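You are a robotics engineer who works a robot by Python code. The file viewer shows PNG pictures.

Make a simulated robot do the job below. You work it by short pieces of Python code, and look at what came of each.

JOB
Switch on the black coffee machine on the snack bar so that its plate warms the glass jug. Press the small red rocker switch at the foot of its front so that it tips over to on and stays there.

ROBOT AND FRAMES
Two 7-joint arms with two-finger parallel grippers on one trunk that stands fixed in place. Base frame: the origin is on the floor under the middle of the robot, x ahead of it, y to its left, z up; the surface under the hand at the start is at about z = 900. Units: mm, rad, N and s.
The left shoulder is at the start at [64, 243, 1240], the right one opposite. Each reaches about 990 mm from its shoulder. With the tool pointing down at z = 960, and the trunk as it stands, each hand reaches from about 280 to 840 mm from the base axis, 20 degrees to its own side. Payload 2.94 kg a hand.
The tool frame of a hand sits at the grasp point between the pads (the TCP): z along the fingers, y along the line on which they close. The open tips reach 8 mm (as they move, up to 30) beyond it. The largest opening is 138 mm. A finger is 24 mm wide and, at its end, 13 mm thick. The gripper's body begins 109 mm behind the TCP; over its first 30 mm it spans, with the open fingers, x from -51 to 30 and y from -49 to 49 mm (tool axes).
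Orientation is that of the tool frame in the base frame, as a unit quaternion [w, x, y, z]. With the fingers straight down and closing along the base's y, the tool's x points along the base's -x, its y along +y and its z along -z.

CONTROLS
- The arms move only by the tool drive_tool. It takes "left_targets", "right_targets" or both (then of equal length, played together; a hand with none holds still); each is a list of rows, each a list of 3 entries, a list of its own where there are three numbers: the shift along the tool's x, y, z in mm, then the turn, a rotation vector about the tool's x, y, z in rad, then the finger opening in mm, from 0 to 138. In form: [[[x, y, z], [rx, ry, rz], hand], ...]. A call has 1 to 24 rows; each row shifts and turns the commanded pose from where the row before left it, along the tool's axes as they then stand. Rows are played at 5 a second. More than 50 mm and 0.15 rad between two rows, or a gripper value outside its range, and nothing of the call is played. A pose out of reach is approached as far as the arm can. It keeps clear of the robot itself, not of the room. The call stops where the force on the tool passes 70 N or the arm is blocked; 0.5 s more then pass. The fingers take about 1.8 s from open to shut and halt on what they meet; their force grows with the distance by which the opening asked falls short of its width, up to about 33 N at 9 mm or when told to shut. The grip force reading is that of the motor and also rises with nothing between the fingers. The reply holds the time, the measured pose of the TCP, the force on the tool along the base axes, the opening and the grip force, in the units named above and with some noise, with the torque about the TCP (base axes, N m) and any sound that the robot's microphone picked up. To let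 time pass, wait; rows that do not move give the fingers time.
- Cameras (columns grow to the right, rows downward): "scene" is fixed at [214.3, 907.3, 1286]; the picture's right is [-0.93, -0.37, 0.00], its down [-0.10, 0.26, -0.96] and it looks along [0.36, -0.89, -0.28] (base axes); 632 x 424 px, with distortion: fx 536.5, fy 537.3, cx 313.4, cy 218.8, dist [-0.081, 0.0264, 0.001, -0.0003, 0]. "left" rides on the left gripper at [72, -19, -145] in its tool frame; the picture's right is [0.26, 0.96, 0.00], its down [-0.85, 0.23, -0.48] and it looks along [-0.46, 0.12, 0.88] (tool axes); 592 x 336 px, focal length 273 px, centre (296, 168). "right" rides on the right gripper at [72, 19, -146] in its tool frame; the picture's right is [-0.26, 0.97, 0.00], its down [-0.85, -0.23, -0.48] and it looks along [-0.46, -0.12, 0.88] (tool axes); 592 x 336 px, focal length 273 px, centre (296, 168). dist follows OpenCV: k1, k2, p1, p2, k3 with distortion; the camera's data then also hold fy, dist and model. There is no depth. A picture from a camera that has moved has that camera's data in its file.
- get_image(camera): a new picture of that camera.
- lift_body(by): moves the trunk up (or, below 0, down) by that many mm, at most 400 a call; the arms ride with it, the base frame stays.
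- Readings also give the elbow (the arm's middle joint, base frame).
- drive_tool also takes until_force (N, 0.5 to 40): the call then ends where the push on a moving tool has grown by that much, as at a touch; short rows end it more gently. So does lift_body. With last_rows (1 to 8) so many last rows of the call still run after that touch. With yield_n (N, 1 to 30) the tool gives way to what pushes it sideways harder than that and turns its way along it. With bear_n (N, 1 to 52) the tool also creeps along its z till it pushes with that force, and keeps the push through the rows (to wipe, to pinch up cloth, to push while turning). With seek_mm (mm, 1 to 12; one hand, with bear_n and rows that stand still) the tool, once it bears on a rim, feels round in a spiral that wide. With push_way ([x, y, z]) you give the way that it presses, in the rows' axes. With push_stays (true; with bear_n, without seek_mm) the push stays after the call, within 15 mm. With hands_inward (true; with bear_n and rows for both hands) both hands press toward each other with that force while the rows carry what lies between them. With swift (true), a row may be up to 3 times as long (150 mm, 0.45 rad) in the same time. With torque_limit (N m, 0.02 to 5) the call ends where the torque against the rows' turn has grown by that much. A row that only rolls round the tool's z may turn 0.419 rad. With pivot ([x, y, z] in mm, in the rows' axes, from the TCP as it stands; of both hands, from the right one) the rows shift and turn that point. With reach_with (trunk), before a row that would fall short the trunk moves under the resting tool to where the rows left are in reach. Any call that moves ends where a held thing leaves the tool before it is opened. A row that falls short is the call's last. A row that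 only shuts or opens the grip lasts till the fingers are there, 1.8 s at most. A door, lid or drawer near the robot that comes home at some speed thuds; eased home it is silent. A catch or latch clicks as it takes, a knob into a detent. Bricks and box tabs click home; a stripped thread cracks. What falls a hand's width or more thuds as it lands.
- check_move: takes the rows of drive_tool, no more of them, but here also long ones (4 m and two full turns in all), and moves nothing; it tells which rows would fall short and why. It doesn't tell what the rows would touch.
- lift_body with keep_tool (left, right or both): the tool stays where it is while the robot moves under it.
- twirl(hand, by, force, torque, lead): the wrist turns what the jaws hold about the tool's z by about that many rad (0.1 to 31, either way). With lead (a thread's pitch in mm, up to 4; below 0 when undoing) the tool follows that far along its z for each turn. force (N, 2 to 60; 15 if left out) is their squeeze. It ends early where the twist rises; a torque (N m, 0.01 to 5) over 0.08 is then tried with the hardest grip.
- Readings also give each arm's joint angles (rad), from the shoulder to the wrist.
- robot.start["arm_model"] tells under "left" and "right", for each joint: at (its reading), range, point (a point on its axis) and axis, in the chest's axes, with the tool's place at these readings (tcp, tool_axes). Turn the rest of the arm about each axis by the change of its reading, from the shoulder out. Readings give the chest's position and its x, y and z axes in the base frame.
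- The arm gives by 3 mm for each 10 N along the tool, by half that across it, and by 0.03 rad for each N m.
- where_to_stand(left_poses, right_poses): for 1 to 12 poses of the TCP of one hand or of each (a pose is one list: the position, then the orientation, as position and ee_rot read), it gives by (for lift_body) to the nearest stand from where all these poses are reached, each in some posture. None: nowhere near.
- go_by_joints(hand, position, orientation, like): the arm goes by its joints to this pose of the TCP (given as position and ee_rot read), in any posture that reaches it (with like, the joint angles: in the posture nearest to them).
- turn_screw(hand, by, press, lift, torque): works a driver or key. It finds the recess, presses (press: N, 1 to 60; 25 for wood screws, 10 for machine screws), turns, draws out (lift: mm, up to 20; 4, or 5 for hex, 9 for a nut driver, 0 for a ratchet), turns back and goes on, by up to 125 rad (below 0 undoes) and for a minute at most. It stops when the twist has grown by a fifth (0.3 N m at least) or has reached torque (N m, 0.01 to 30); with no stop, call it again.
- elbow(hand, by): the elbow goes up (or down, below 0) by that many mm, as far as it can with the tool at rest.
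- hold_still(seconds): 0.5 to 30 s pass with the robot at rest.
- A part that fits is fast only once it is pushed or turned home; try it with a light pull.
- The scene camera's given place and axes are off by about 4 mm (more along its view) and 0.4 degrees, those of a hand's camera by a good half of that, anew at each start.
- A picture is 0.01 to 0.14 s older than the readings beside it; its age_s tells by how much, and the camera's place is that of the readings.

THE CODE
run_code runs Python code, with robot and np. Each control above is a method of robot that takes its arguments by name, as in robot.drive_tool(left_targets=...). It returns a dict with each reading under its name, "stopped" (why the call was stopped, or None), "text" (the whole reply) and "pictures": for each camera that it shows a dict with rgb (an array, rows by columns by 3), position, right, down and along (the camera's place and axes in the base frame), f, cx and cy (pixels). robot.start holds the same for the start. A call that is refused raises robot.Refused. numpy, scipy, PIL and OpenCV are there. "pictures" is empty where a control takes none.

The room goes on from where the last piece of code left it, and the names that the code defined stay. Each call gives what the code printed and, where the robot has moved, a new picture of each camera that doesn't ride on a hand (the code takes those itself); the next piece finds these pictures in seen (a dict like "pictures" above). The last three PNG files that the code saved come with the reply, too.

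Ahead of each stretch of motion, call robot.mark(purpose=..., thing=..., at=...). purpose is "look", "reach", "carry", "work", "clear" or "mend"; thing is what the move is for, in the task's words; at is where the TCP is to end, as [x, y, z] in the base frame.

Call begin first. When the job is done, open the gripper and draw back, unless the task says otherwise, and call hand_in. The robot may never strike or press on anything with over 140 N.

Request:
begin()

```text
The code runs in /workdir/runs/start0.
t: 0.0
left_position: [521.8, 505.4, 1189.6]
left_ee_rot: [-0.001, 0.0, 1.0, 0.0]
left_contact_force: [0.1, -0.7, -0.2]
left_ft_torque: [0.01, -0.02, 0.01]
left_opening: 138.1
left_finger_force: 0.1
left_joint angles: [1.503, 1.635, -1.051, 1.731, 1.892, -1.836, 0.508]
left_elbow: [188.0, 583.4, 1347.4]
right_position: [511.3, -10.7, 1191.4]
right_ee_rot: [0.0, 0.0, 1.0, 0.0]
right_contact_force: [0.3, -0.1, 0.3]
right_ft_torque: [-0.01, 0.0, 0.04]
right_opening: 138.2
right_finger_force: 0.1
right_joint angles: [2.005, 0.78, -1.459, 1.468, -1.11, 1.614, -2.044]
right_elbow: [384.2, -333.3, 1416.3]
trunk travel left (down, up): [-394.0, 340.0]
chest position: [21.6, 0.9, 1223.9]
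chest axes: [[0.9982, 0.0, -0.0595], [0.0, 1.0, -0.0003], [0.0595, 0.0003, 0.9982]]
at 0 s; pictures: scene
```

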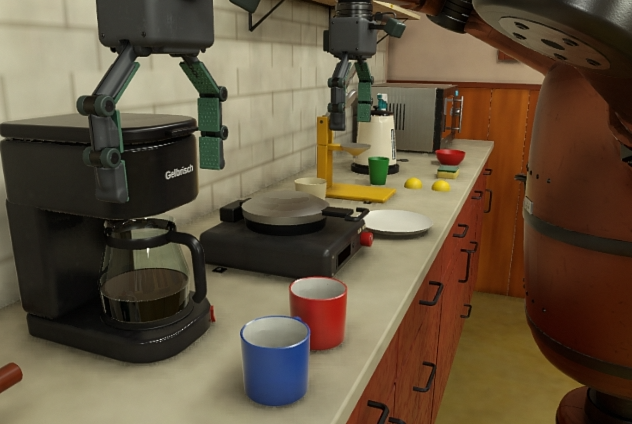

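```python
from PIL import Image
import json
print(robot.start.keys())
P={}
for c in ['scene','left','right']:
    r=robot.get_image(camera=c)
    p=r['pictures'][c]; P[c]=p
    print(c,{k:v for k,v in p.items() if k!='rgb'})
    im=Image.fromarray(p['rgb']); im=im.resize((im.width*2,im.height*2),Image.LANCZOS); im.save(c+'0.png')
print(robot.start['arm_model'])
```

```text
dict_keys(['stopped', 'text', 't', 'left_position', 'left_ee_rot', 'left_contact_force', 'left_ft_torque', 'left_opening', 'left_finger_force', 'left_joint angles', 'left_elbow', 'right_position', 'right_ee_rot', 'right_contact_force', 'right_ft_torque', 'right_opening', 'right_finger_force', 'right_joint angles', 'right_elbow', 'trunk travel left (down, up)', 'chest position', 'chest axes', 'pictures', 'arm_model'])
scene {'position': array([ 214.3,  907.3, 1286. ]), 'right': array([-0.9286, -0.3712,  0.    ]), 'down': array([-0.1022,  0.2556, -0.9614]), 'along': array([ 0.3569, -0.8927, -0.2753]), 'f': 536.5, 'cx': 313.4, 'cy': 218.8, 'fy': 537.3, 'dist': array([-0.081 ,  0.0264,  0.001 , -0.0003,  0.    ]), 'model': 'radial', 'age_s': 0.13}
left {'position': array([ 449.6,  486.3, 1334.6]), 'right': array([-2.626e-01,  9.649e-01, -3.000e-04]), 'down': array([0.8495, 0.2312, 0.4742]), 'along': array([ 0.4576,  0.1243, -0.8805]), 'f': 273.3, 'cx': 296.0, 'cy': 168.0, 'age_s': 0.11}
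right {'position': array([ 438.6,   10.2, 1334.6]), 'right': array([0.2611, 0.9653, 0.0019]), 'down': array([ 0.85  , -0.2309,  0.4737]), 'along': array([ 0.4578, -0.122 , -0.8807]), 'f': 273.3, 'cx': 296.0, 'cy': 168.0, 'age_s': 0.132}
{'left': {'at': [1.50273, 1.63555, -1.04999, 1.73206, 1.89141, -1.83556, 0.50772], 'range': [[-1.15192, 2.96706], [-0.40143, 2.56563], [-2.56563, 2.56563], [0.03491, 2.51327], [-2.86234, 2.86234], [-2.00713, 2.00713], [-3.00197, 3.00197]], 'point': [[19.6, 174.6, 0.2], [41.4, 242.5, 19.7], [67.5, 347.3, 50.3], [156.2, 581.8, 133.1], [259.3, 557.5, 177.9], [485.3, 504.6, 253.1], [488.6, 504.6, 198.2]], 'axis': [[0.0001, -0.9552, -0.2958], [0.0677, -0.2951, 0.9531], [-0.2325, -0.9336, -0.2726], [0.4241, 0.1549, -0.8923], [-0.8266, 0.4688, -0.3115], [-0.4848, -0.8741, -0.029], [-0.0597, 0.0, 0.9982]], 'slides': [False, False, False, False, False, False, False], 'tcp': [500.6, 504.6, -3.5], 'tool_axes': [[-0.9982, -0.0006, -0.0597], [-0.0006, 1.0, 0.0], [0.0597, 0.0, -0.9982]]}, 'right': {'at': [2.00591, 0.78069, -1.45979, 1.46712, -1.11055, 1.61478, -2.04343], 'range': [[-1.15192, 2.96706], [-0.40143, 2.56563], [-2.56563, 2.56563], [0.03491, 2.51327], [-2.86234, 2.86234], [-2.00713, 2.00713], [-3.00197, 3.00197]], 'point': [[19.6, -175.3, 0.1], [39.4, -240.1, 29.7], [129.7, -277.3, 85.2], [352.1, -334.7, 215.3], [426.2, -249.9, 238.7], [474.0, -11.0, 252.2], [477.2, -10.9, 197.3]], 'axis': [[-0.0001, -0.9554, 0.2952], [0.4217, -0.2677, -0.8663], [0.8039, -0.3314, 0.4938], [-0.4656, 0.1659, 0.8693], [0.4512, 0.8895, 0.0719], [-0.8889, 0.4551, -0.052], [0.0591, 0.0014, -0.9983]], 'slides': [False, False, False, False, False, False, False], 'tcp': [489.2, -10.7, -4.3], 'tool_axes': [[-0.9983, -0.0001, -0.0591], [-0.0002, 1.0, 0.0014], [0.0591,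 0.0014, -0.9983]]}}
at 0 s; pictures: scene0.png, left0.png, right0.png
```

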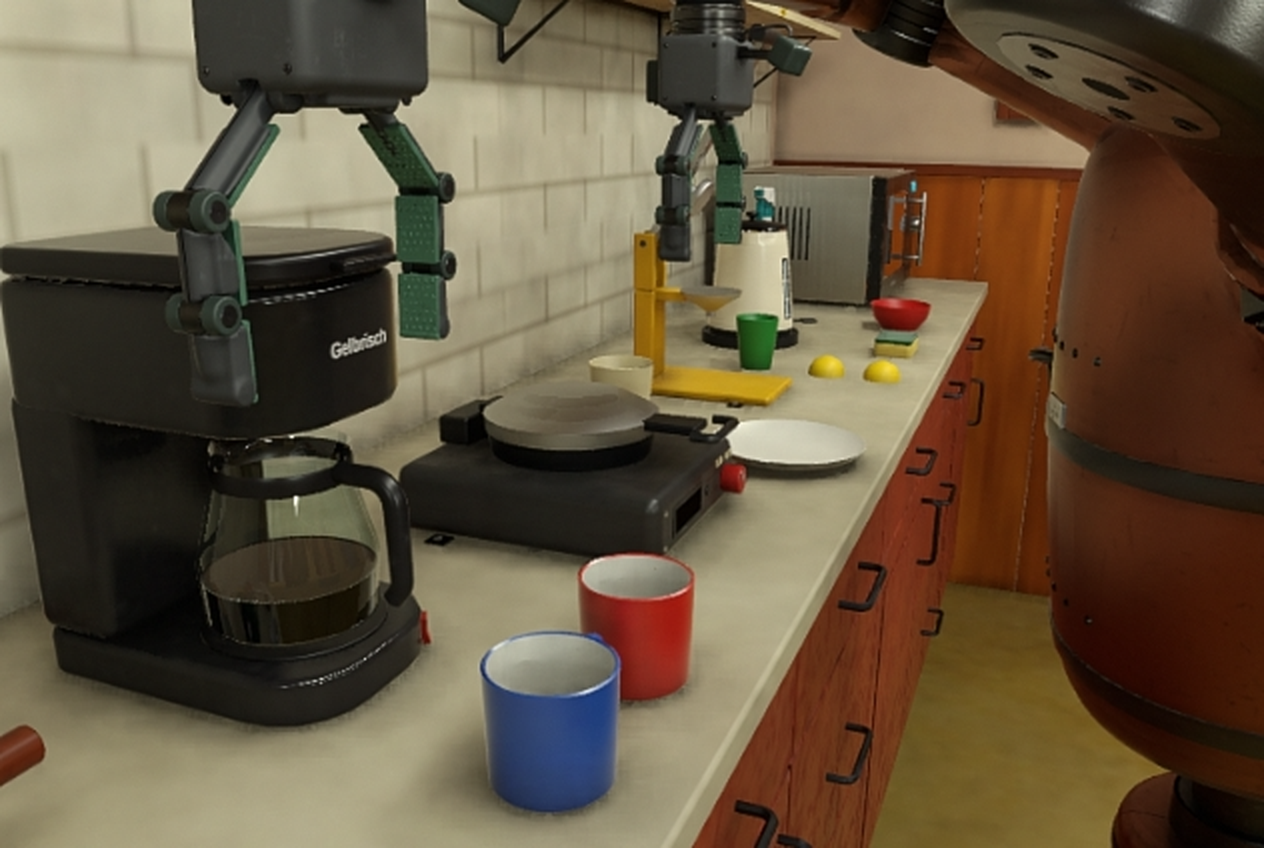

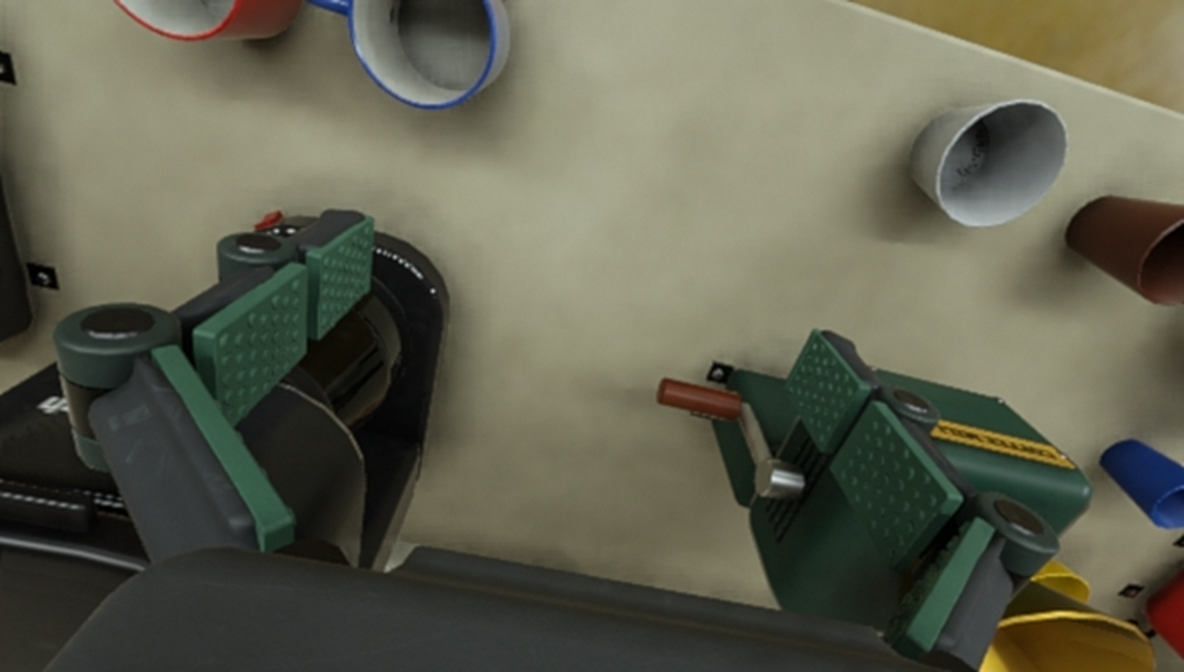

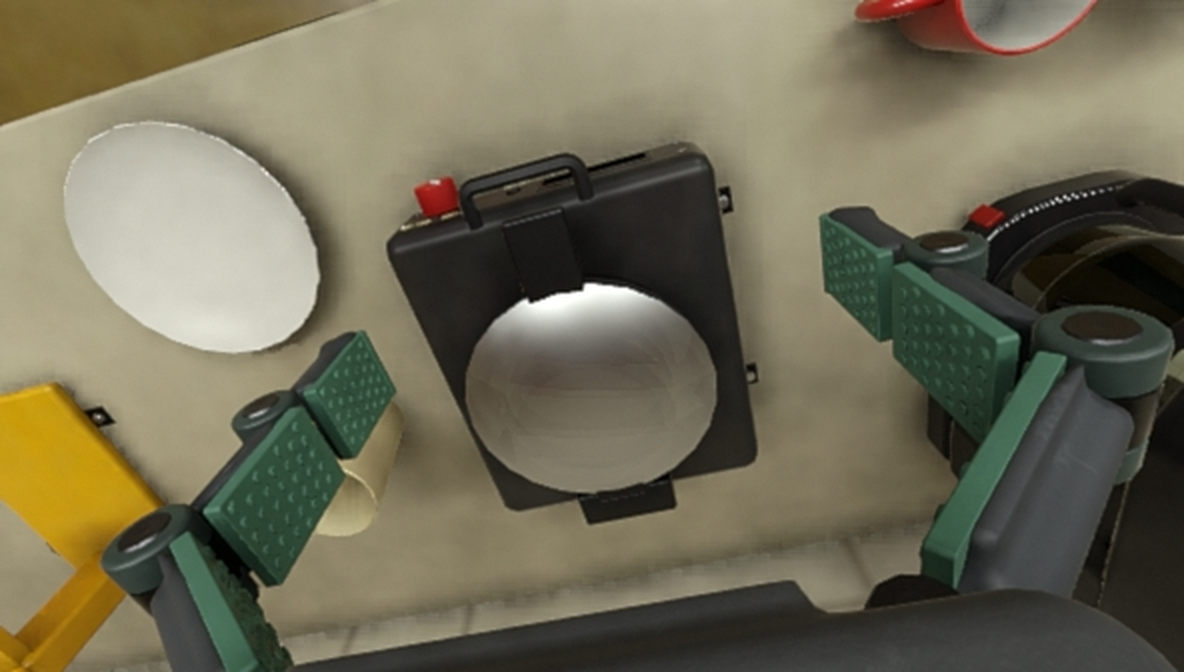

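```python
import cv2
def crop(p,u,v,w,h,s,name):
    im=Image.fromarray(p['rgb']).crop((u-w,v-h,u+w,v+h)).resize((2*w*s,2*h*s),Image.BICUBIC); im.save(name); return im
def ray(p,u,v):
    if 'dist' in p:
        K=np.array([[p['f'],0,p['cx']],[0,p['fy'],p['cy']],[0,0,1]])
        x,y=cv2.undistortPoints(np.array([[[u,v]]],float),K,np.array(p['dist']))[0,0]
    else:
        x=(u-p['cx'])/p['f']; y=(v-p['cy'])/p['f']
    d=x*np.array(p['right'])+y*np.array(p['down'])+np.array(p['along'])
    return np.array(p['position'],float),d/np.linalg.norm(d)
def proj(p,X):
    d=np.array(X,float)-p['position']; z=d@p['along']; x=d@p['right']/z; y=d@p['down']/z
    if 'dist' in p:
        k1,k2,p1,p2,k3=p['dist']; r2=x*x+y*y; k=1+k1*r2+k2*r2*r2
        x,y=x*k+2*p1*x*y+p2*(r2+2*x*x), y*k+p1*(r2+2*y*y)+2*p2*x*y
        return np.array([p['cx']+p['f']*x,p['cy']+p['fy']*y])
    return np.array([p['cx']+p['f']*x,p['cy']+p['f']*y])
def tri(rays):
    A=np.zeros((3,3));b=np.zeros(3)
    for o,d in rays:
        M=np.eye(3)-np.outer(d,d);A+=M;b+=M@o
    X=np.linalg.solve(A,b)
    return X,[round(float(np.linalg.norm(np.cross(X-o,d))),1) for o,d in rays]
def onz(p,u,v,z):
    o,d=ray(p,u,v); return o+d*(z-o[2])/d[2]
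crop(P['scene'],205,312,40,30,12,'a.png')
crop(P['left'],140,112,40,30,12,'b.png')
crop(P['right'],500,108,40,30,12,'c.png')
print(tri([ray(P['scene'],212.5,313),ray(P['left'],134.5,110),ray(P['right'],493,108)]))
```

```text
(array([632.62631024, 274.78731106, 921.37224154]), [2.7, 2.7, 1.9])
at 0 s; pictures: a.png, b.png, c.png
```

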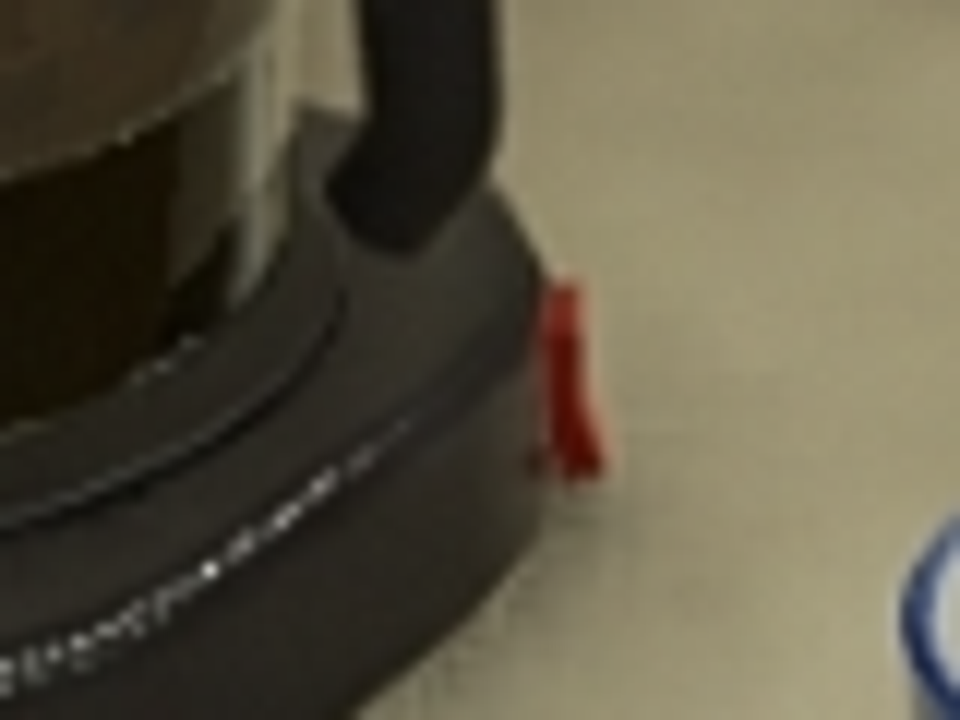

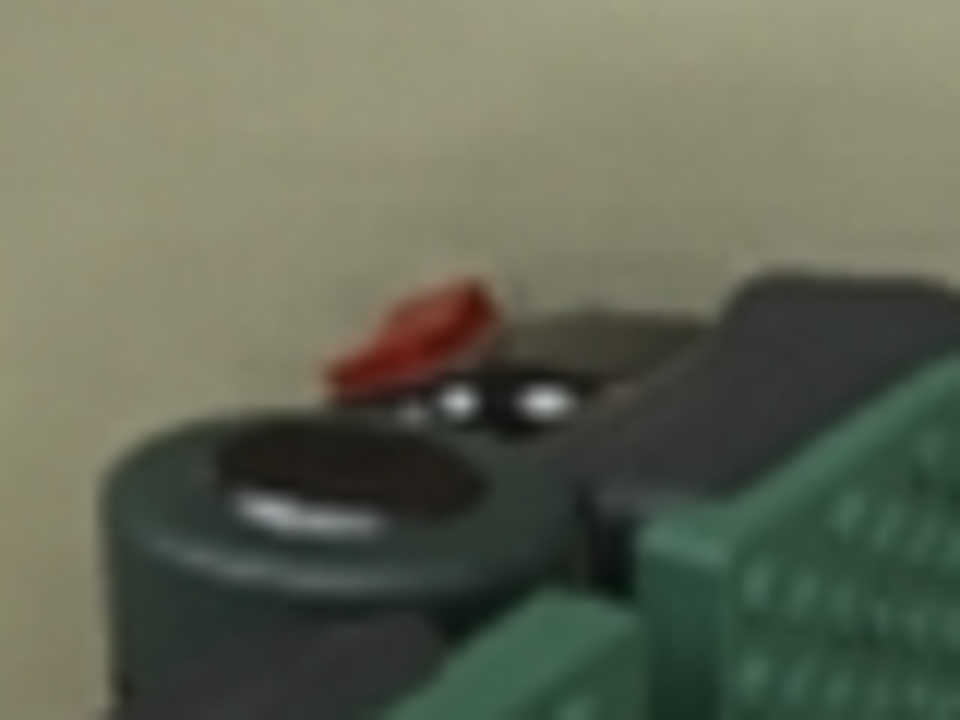

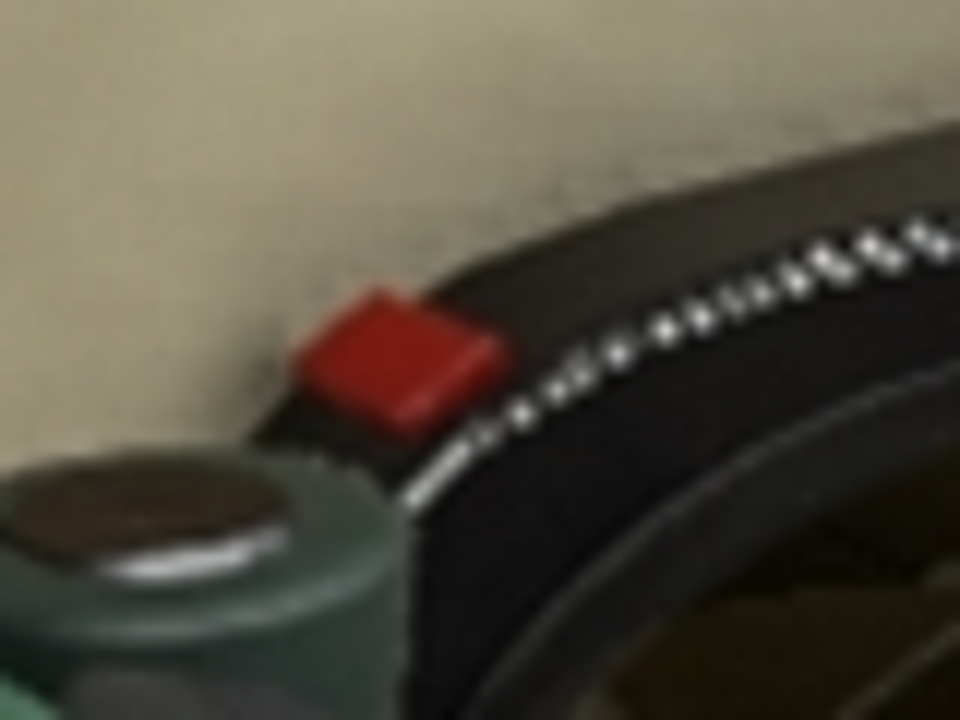

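```python
def avg(c,n=6):
    ps=[robot.get_image(camera=c)['pictures'][c] for i in range(n)]
    p=dict(ps[0]); p['rgb']=np.clip(np.mean([q['rgb'].astype(float) for q in ps],0)+.5,0,255).astype(np.uint8)
    for k in ['position','right','down','along']: p[k]=np.mean([q[k] for q in ps],0)
    return p
for c in P: P[c]=avg(c)
S,L,R=P['scene'],P['left'],P['right']
def c2(u0,v0,s): return lambda x,y:(u0+x/s-.5,v0+y/s-.5)
cr=c2(460,78,12); cl=c2(100,82,12); cs=c2(165,282,12)
for pt in [(402,425),(505,350)]: print('top',onz(R,*cr(*pt),930))
for pt in [(295,362),(382,288)]: print('bot',onz(R,*cr(*pt),912))
for pt in [(325,375),(400,345)]: print('Ltop',onz(L,*cl(*pt),930))
for pt in [(400,300),(480,280)]: print('Lbot',onz(L,*cl(*pt),912))
print('corner bottom left', tri([ray(R,*cr(382,288)),ray(L,*cl(480,280)),ray(S,*cs(605,475))]))
print('corner top right', tri([ray(R,*cr(402,420)),ray(L,*cl(325,372)),ray(S,*cs(580,285))]))
def gam(p,g=0.55):
    q=dict(p); q['rgb']=(255*(p['rgb']/255.)**g).astype(np.uint8); return q
crop(gam(S),180,290,180,125,4,'a.png')
crop(gam(R),500,100,92,100,6,'b.png')
crop(gam(L),140,120,140,120,5,'c.png')
```

```text
top [635.6234883  267.67890742 930.        ]
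top [628.85635101 279.47768564 930.        ]
bot [631.80128466 265.00853955 912.        ]
bot [624.52872314 275.37712659 912.        ]
Ltop [635.55359117 270.53595271 930.        ]
Ltop [629.04513233 279.72452937 930.        ]
Lbot [630.80218951 270.59841994 912.        ]
Lbot [625.32538286 280.67617818 912.        ]
corner bottom left (array([626.38936264, 277.9860675 , 910.91899982]), [1.9, 2.0, 2.4])
corner top right (array([635.2072524 , 268.63422678, 931.44900632]), [1.7, 2.4, 2.4])
at 0 s; pictures: a.png, b.png, c.png
```

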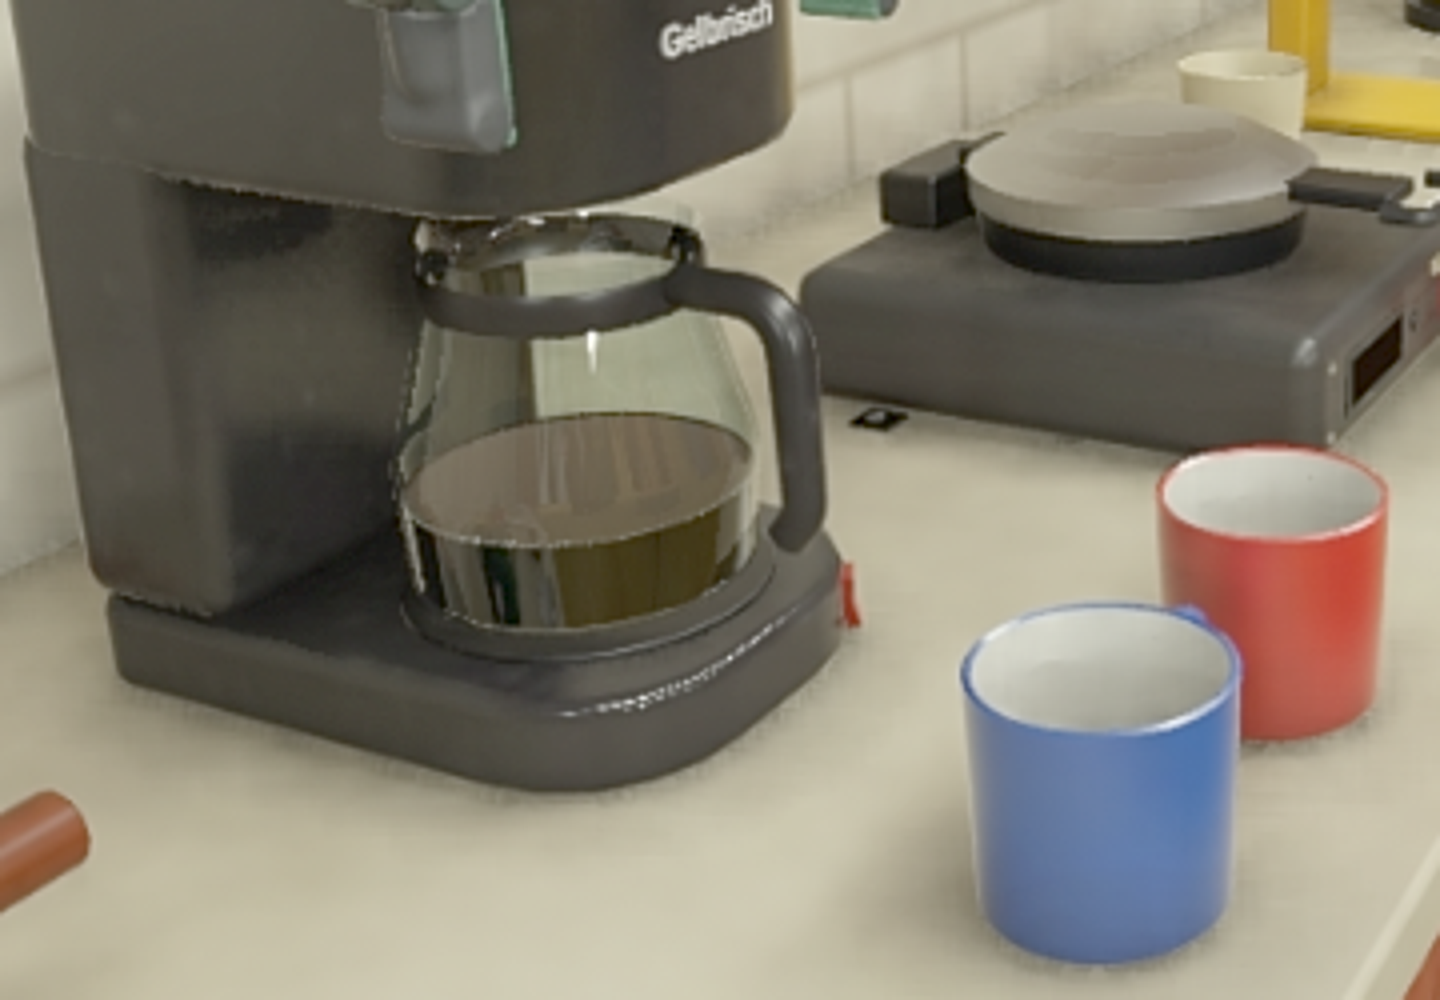

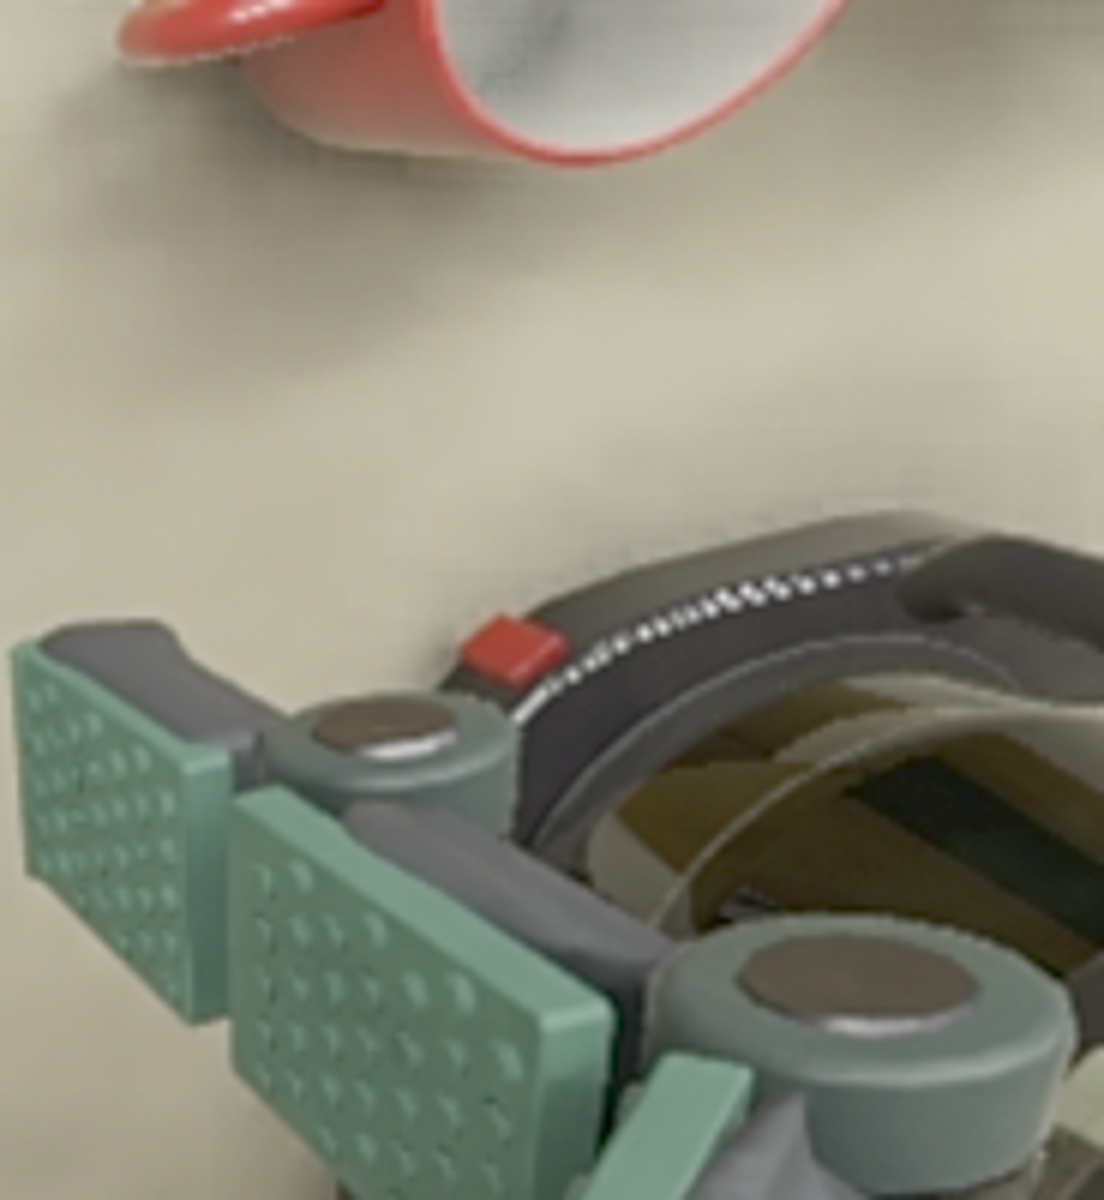

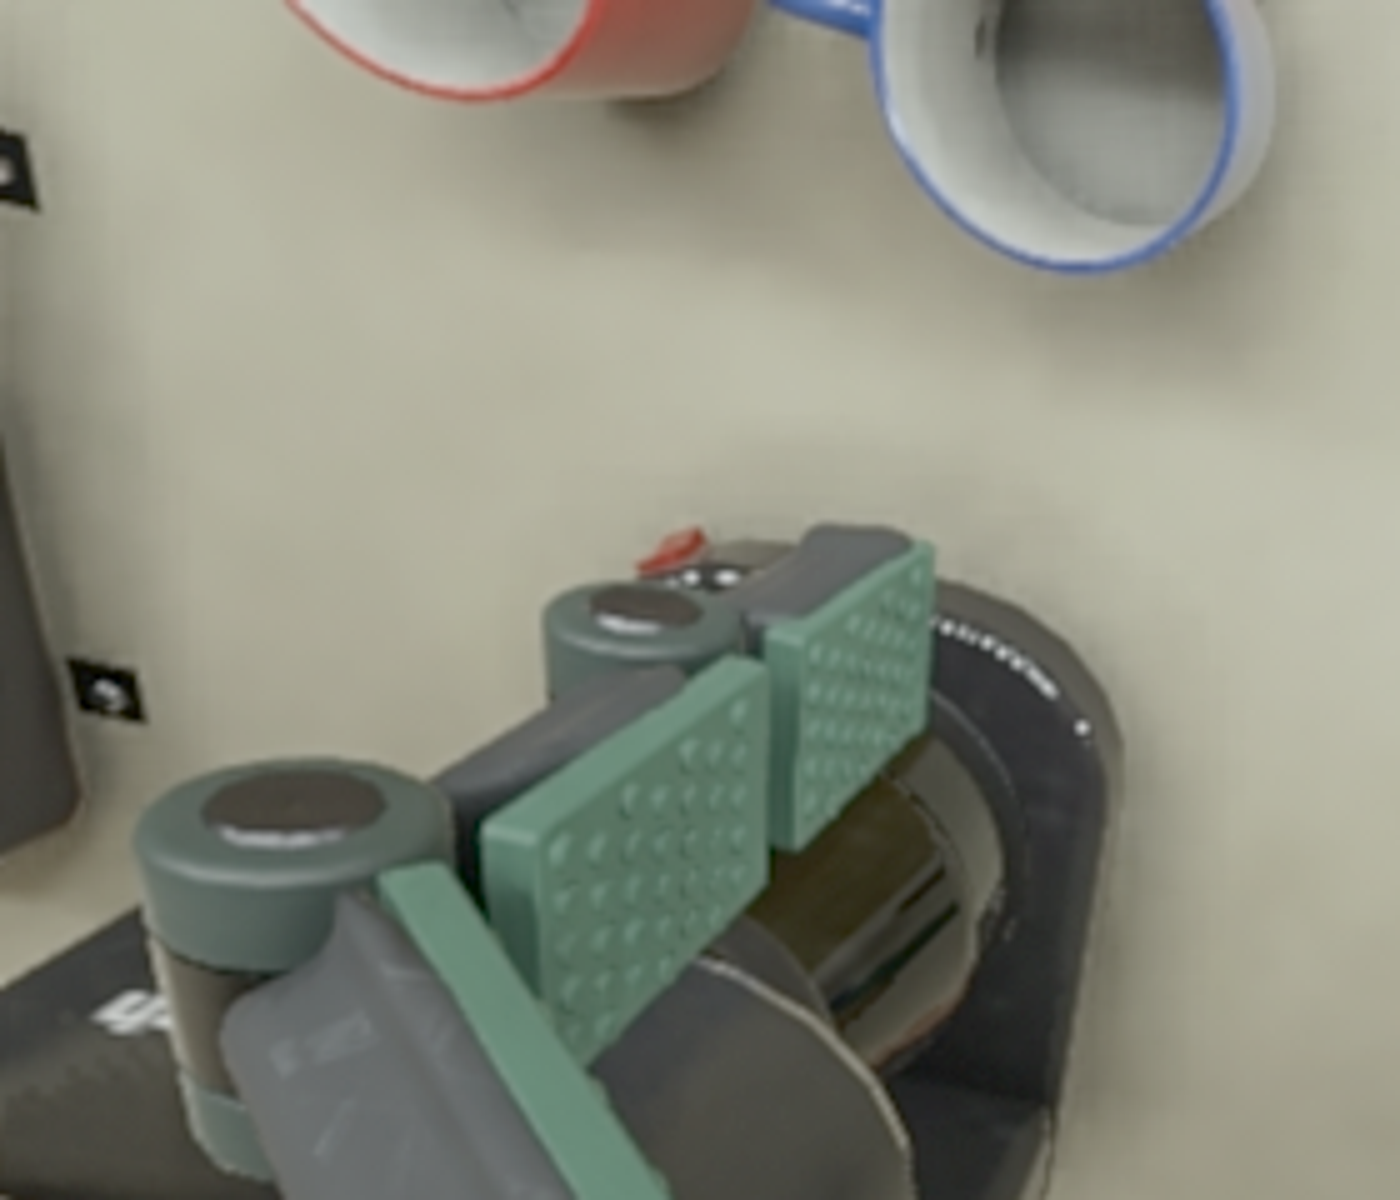

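```python
np.set_printoptions(precision=1,suppress=True)
ca=c2(0,165,4); cb=c2(408,0,6); cc=c2(0,0,5); cf=c2(0,0,2)
print('screw',tri([ray(S,*ca(877,416)),ray(L,*cc(107,692)),ray(R,*cf(753,373))]))
print('screw2',tri([ray(L,*cc(2,172)),ray(R,*cf(726,199))]))
# cups
for nm,b,t in [('red',(1272,742),((1157,495),(1390,495),(1272,541),(1272,446))),('blue',(1102,964),((961,668),(1243,668),(1102,735),(1102,603)))]:
    print(nm,'near bottom',onz(S,*ca(*b),900))
    for z in (985,995): print(z,[onz(S,*ca(*q),z) for q in t])
for z in (985,995):
    print('red rim R',[onz(R,*cb(*q),z) for q in [(422,0),(480,135),(590,165),(720,115),(842,0)]])
    print('red rim L',[onz(L,*cc(*q),z) for q in [(285,0),(370,72),(480,100),(560,70),(597,0)]])
print('red handle R',onz(R,*cb(120,40),950))
print('waffle', [onz(R,*cf(*q),960) for q in [(712,160),(388,245),(757,462)]], onz(R,*cf(700,143),900))
print('waffle S',onz(S,*cf(665,555),900), tri([ray(S,*cf(655,505)),ray(R,*cf(705,163))]))
print('waffle handle',tri([ray(S,*cf(712,435)),ray(R,*cf(575,160))]))
print('jug handle bottom',tri([ray(S,*ca(790,540)),ray(R,*cb(920,595))]))
print('base outline',[onz(S,*ca(*q),900) for q in [(120,680),(480,783),(560,792),(660,775),(740,735),(835,640)]])
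print('base outline R',[onz(R,*cb(*q),900) for q in [(440,685),(530,605),(640,565),(800,530),(900,510)]])
print('logo',tri([ray(S,*cf(384,337)),ray(L,*cf(42,405))]))
print('counter edge',onz(S,*cf(690,845),900),onz(S,*cf(985,285),900))
```

```text
screw (array([737. ,  84.8, 909.4]), [3.6, 2.7, 2.8])
screw2 (array([573.8,  84.4, 901.6]), [2.3, 2.3])
red near bottom [459.6 278.2 900. ]
985 [array([505.3, 272.8, 985. ]), array([429.2, 242.5, 985. ]), array([453.7, 293.6, 985. ]), array([484.4, 215.3, 985. ])]
995 [array([495.6, 293.9, 995. ]), array([422.1, 264.6, 995. ]), array([445.8, 314. , 995. ]), array([475.4, 238.3, 995. ])]
blue near bottom [459. 418. 900.]
985 [array([506.2, 411.1, 985. ]), array([429.1, 379.9, 985. ]), array([450.7, 430.7, 985. ]), array([486.3, 356.7, 985. ])]
995 [array([496.5, 427.6, 995. ]), array([422. , 397.4, 995. ]), array([442.9, 446.6, 995. ]), array([477.3, 375. , 995. ])]
red rim R [array([470.7, 207.9, 985. ]), array([496.2, 219.4, 985. ]), array([507. , 239.9, 985. ]), array([504.5, 262.7, 985. ]), array([490.6, 281.8, 985. ])]
red rim L [array([498.5, 228.8, 985. ]), array([508.2, 245.2, 985. ]), array([507.6, 268.4, 985. ]), array([496.7, 286. , 985. ]), array([480.6, 294.5, 985. ])]
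red rim R [array([469.8, 202.3, 995. ]), array([494.6, 213.4, 995. ]), array([505. , 233.3, 995. ]), array([502.6, 255.5, 995. ]), array([489.2, 274.1, 995. ])]
red rim L [array([497.1, 236.1, 995. ]), array([506.5, 252.1, 995. ]), array([505.9, 274.7, 995. ]), array([495.3, 291.8, 995. ]), array([479.7, 299.9, 995. ])]
red handle R [465.2 169.  950. ]
waffle [array([525.4,  69.2, 960. ]), array([ 523.1, -163.3,  960. ]), array([793.2,  65.9, 960. ])] [524.5  71.9 900. ]
waffle S [533.3  14.4 900. ] (array([525. ,  63.6, 967.3]), [0.6, 0.6])
waffle handle (array([ 495.2,  -13.6, 1014.3]), [2.8, 2.8])
jug handle bottom (array([620.2, 328.6, 970.8]), [1.2, 1.2])
base outline [array([878.2, 403.9, 900. ]), array([700.6, 407.9, 900. ]), array([671.3, 401.7, 900. ]), array([646.6, 379.2, 900. ]), array([636.9, 345.4, 900. ]), array([645.3, 269.5, 900. ])]
base outline R [array([646.3, 267.7, 900. ]), array([629.7, 289.7, 900. ]), array([626.2, 316.9, 900. ]), array([627.5, 356.2, 900. ]), array([628.8, 380.5, 900. ])]
logo (array([ 633. ,  305. , 1152.9]), [0.1, 0.1])
counter edge [372.5 416.8 900. ] [  381.8 -2080.7   900. ]
at 0 s; pictures: none, as the robot has not moved
```

```python
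from scipy.spatial.transform import Rotation as Ro, Slerp
def q2R(q): return Ro.from_quat([q[1],q[2],q[3],q[0]])
def pose(r,h='left'): return np.array(r[h+'_position'],float), q2R(r[h+'_ee_rot'])
def toolR(yaw,p):
    h=np.array([np.cos(yaw),np.sin(yaw),0]); z=np.cos(p)*h-np.sin(p)*np.array([0,0,1.]); y=np.array([-h[1],h[0],0]); return Ro.from_matrix(np.c_[np.cross(y,z),y,z])
def rows_from(p0,R0,poses,ops):
    out=[]
    for (p,Rr),o in zip(poses,ops):
        out.append([R0.inv().apply(p-p0).tolist(),(R0.inv()*Rr).as_rotvec().tolist(),float(o)]); p0,R0=p,Rr
    return out
def ony(p,u,v,y):
    o,d=ray(p,u,v); return o+d*(y-o[1])/d[1]
print('jug centre',ony(S,*ca(578,480),332),'handle',[ony(S,*ca(*q),329) for q in [(825,500),(820,350),(770,285),(690,280)]])
print('head',[ony(S,*cf(*q),280) for q in [(395,395),(393,240)]])
yaw=np.radians(31); pit=np.radians(66); H=np.array([np.cos(yaw),np.sin(yaw),0]); Rt=toolR(yaw,pit)
r0=robot.get_image(camera='left'); print(r0.keys())
p0,R0=pose(robot.start)
P3=np.array([629,273,0.])-53*H+[0,0,950]
B=[p0,np.array([515,350,1160.]),np.array([525,205,1060.]),P3]
tt=np.linspace(0,1,400); C=np.array([(1-t)**3*B[0]+3*t*(1-t)**2*B[1]+3*t*t*(1-t)*B[2]+t**3*B[3] for t in tt])
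s=np.r_[0,np.cumsum(np.linalg.norm(np.diff(C,axis=0),axis=1))]; print('len',s[-1])
N=18; u=(1-np.cos(np.pi*np.arange(1,N+1)/N))/2
sl=Slerp([0,1],Ro.concatenate([R0,Rt]))
poses=[(np.array([np.interp(k*s[-1],s,C[:,i]) for i in range(3)]),sl(k)) for k in u]
ops=[max(0,138*(1-(i+1)/10)) for i in range(N)]
rows=rows_from(p0,R0,poses,ops)
def box(x0,x1,y0,y1,z0,z1,n=6): return np.array(np.meshgrid(np.linspace(x0,x1,n),np.linspace(y0,y1,n),np.linspace(z0,z1,n))).reshape(3,-1).T
def gpts(o): return np.r_[box(-12,12,-o/2-13,o/2+13,-10,30),box(-19,19,-max(o/2+28,50),max(o/2+28,50),-109,-10),box(-55,35,-52,52,-220,-109),box(50,105,-45,8,-185,-135)]
def dcyl(X,c,r,z0,z1):
    a=np.maximum(np.linalg.norm(X[:,:2]-c,axis=1)-r,0); b=np.maximum(np.maximum(z0-X[:,2],X[:,2]-z1),0); return np.hypot(a,b).min()
def dbox(X,lo,hi): return np.linalg.norm(np.maximum(np.maximum(np.array(lo)-X,X-np.array(hi)),0),axis=1).min()
def clear(p,Rr,o):
    X=p+Rr.apply(gpts(o))
    return dict(red=dcyl(X,[467,252],43,900,990),redh=dbox(X,[455,165,910],[478,215,980]),blue=dcyl(X,[467,395],43,900,990),jugh=dbox(X,[595,318,960],[660,345,1080]),head=dbox(X,[628,250,1090],[880,420,1225]),waf=dbox(X,[490,-170,900],[800,72,1020]),rh=dbox(X,[490,-110,1180],[565,90,1420]))
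for i,(p,Rr) in enumerate(poses): print(p,{k:int(v) for k,v in clear(p,Rr,ops[max(i-2,0)]).items()})
print(robot.check_move(left_targets=rows)['text'])
```

```text
jug centre [709.9 332.  981.1] handle [array([605.5, 329. , 989.3]), array([ 603.8,  329. , 1044.3]), array([ 622.3,  329. , 1065.1]), array([ 655.2,  329. , 1063. ])]
head [array([ 644. ,  280. , 1105.9]), array([ 638.5,  280. , 1215.6])]
dict_keys(['stopped', 'text', 'taken', 'pictures'])
len 406.23314809496935
[ 521.7  502.4 1189. ] {'red': 217, 'redh': 279, 'blue': 169, 'jugh': 129, 'head': 86, 'waf': 381, 'rh': 322}
[ 521.3  493.4 1187.2] {'red': 210, 'redh': 271, 'blue': 166, 'jugh': 122, 'head': 86, 'waf': 372, 'rh': 312}
[ 520.8  478.8 1183.8] {'red': 199, 'redh': 258, 'blue': 163, 'jugh': 111, 'head': 85, 'waf': 357, 'rh': 297}
[ 520.3  459.2 1178.6] {'red': 188, 'redh': 245, 'blue': 157, 'jugh': 100, 'head': 84, 'waf': 343, 'rh': 283}
[ 520.   435.3 1171.2] {'red': 173, 'redh': 228, 'blue': 149, 'jugh': 88, 'head': 80, 'waf': 324, 'rh': 264}
[ 520.1  408.1 1161.2] {'red': 156, 'redh': 207, 'blue': 139, 'jugh': 74, 'head': 75, 'waf': 302, 'rh': 243}
[ 520.8  378.7 1148.3] {'red': 136, 'redh': 184, 'blue': 127, 'jugh': 63, 'head': 69, 'waf': 276, 'rh': 218}
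[ 522.6  348.5 1132.4] {'red': 115, 'redh': 158, 'blue': 111, 'jugh': 52, 'head': 62, 'waf': 247, 'rh': 187}
[ 525.6  319.1 1113.2] {'red': 94, 'redh': 133, 'blue': 94, 'jugh': 49, 'head': 57, 'waf': 216, 'rh': 154}
[ 530.1  292.  1091.1] {'red': 72, 'redh': 109, 'blue': 85, 'jugh': 50, 'head': 55, 'waf': 181, 'rh': 122}
[ 536.4  269.2 1066.5] {'red': 50, 'redh': 89, 'blue': 91, 'jugh': 52, 'head': 56, 'waf': 151, 'rh': 94}
[ 544.5  252.3 1040.5] {'red': 33, 'redh': 78, 'blue': 88, 'jugh': 58, 'head': 57, 'waf': 127, 'rh': 72}
[ 553.8  242.3 1015. ] {'red': 30, 'redh': 70, 'blue': 87, 'jugh': 55, 'head': 55, 'waf': 113, 'rh': 57}
[563.2 238.9 992.1] {'red': 16, 'redh': 67, 'blue': 90, 'jugh': 50, 'head': 51, 'waf': 90, 'rh': 49}
[571.6 239.7 973.7] {'red': 15, 'redh': 66, 'blue': 93, 'jugh': 45, 'head': 45, 'waf': 72, 'rh': 49}
[578.1 242.4 960.5] {'red': 15, 'redh': 63, 'blue': 94, 'jugh': 39, 'head': 41, 'waf': 63, 'rh': 56}
[582.2 244.8 952.6] {'red': 16, 'redh': 53, 'blue': 95, 'jugh': 35, 'head': 39, 'waf': 60, 'rh': 62}
[583.6 245.7 950. ] {'red': 18, 'redh': 50, 'blue': 95, 'jugh': 34, 'head': 39, 'waf': 59, 'rh': 65}
every row is in reach
at 0 s; pictures: scene
```

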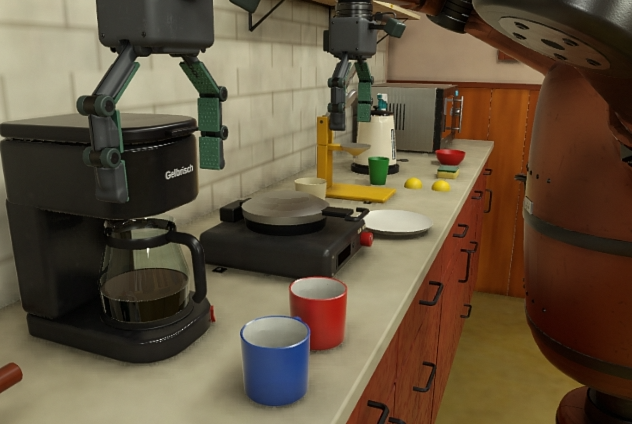

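```python
P3=np.array([629,273,0.])-48*H+[0,0,948]
B=[p0,np.array([515,350,1160.]),np.array([545,218,1075.]),P3]
C=np.array([(1-t)**3*B[0]+3*t*(1-t)**2*B[1]+3*t*t*(1-t)*B[2]+t**3*B[3] for t in tt])
s=np.r_[0,np.cumsum(np.linalg.norm(np.diff(C,axis=0),axis=1))]
poses=[(np.array([np.interp(k*s[-1],s,C[:,i]) for i in range(3)]),sl(k)) for k in u]
rows=rows_from(p0,R0,poses,ops)
cl_=[clear(p,Rr,ops[max(i-2,0)]) for i,(p,Rr) in enumerate(poses)]
mins={k:int(min(c[k] for c in cl_)) for k in cl_[0]}; print(mins)
ck=robot.check_move(left_targets=rows)['text']; print(ck)
if min(mins.values())>=18 and 'every row' in ck:
    robot.mark(purpose='reach',thing='red rocker switch of the coffee machine',at=P3.round(1).tolist())
    r=robot.drive_tool(left_targets=rows); print(r['text']); print(P3,Rt.as_quat())
    S1,L1,R1=avg('scene'),avg('left'),avg('right')
    crop(gam(S1),225,300,60,45,10,'a.png'); crop(gam(L1,.7),296,168,296,168,2,'b.png'); crop(gam(R1),480,85,80,60,8,'c.png')
```

```text
{'red': 20, 'redh': 48, 'blue': 87, 'jugh': 29, 'head': 34, 'waf': 61, 'rh': 54}
every row is in reach
t: 4.1
left_position: [586.0, 247.5, 947.0]
left_ee_rot: [0.201, -0.262, 0.942, 0.057]
left_contact_force: [0.5, 0.6, 0.4]
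left_ft_torque: [0.02, -0.03, 0.02]
left_opening: 0.0
left_finger_force: 26.4
left_joint angles: [1.283, 1.121, -1.347, 2.19, 1.03, -1.531, 1.934]
left_elbow: [332.5, 504.3, 1225.7]
right_position: [511.3, -10.6, 1191.7]
right_ee_rot: [-0.001, 0.0, 1.0, 0.0]
right_contact_force: [0.5, -0.4, -0.6]
right_ft_torque: [0.03, 0.0, -0.02]
right_opening: 138.2
right_finger_force: 0.0
right_joint angles: [2.005, 0.78, -1.459, 1.466, -1.11, 1.614, -2.044]
right_elbow: [386.2, -331.0, 1417.8]
left joints allow a turn about the tool's z of: [5.236, -1.396]
trunk travel left (down, up): [-394.0, 340.0]
chest position: [21.5, 0.8, 1224.2]
chest axes: [[0.9982, 0.0, -0.0593], [0.0, 1.0, -0.0002], [0.0593, 0.0002, 0.9982]]
[587.9 248.3 948. ] [-0.3  0.9  0.1  0.2]
at 4 s; pictures: scene, a.png, b.png, c.png
```

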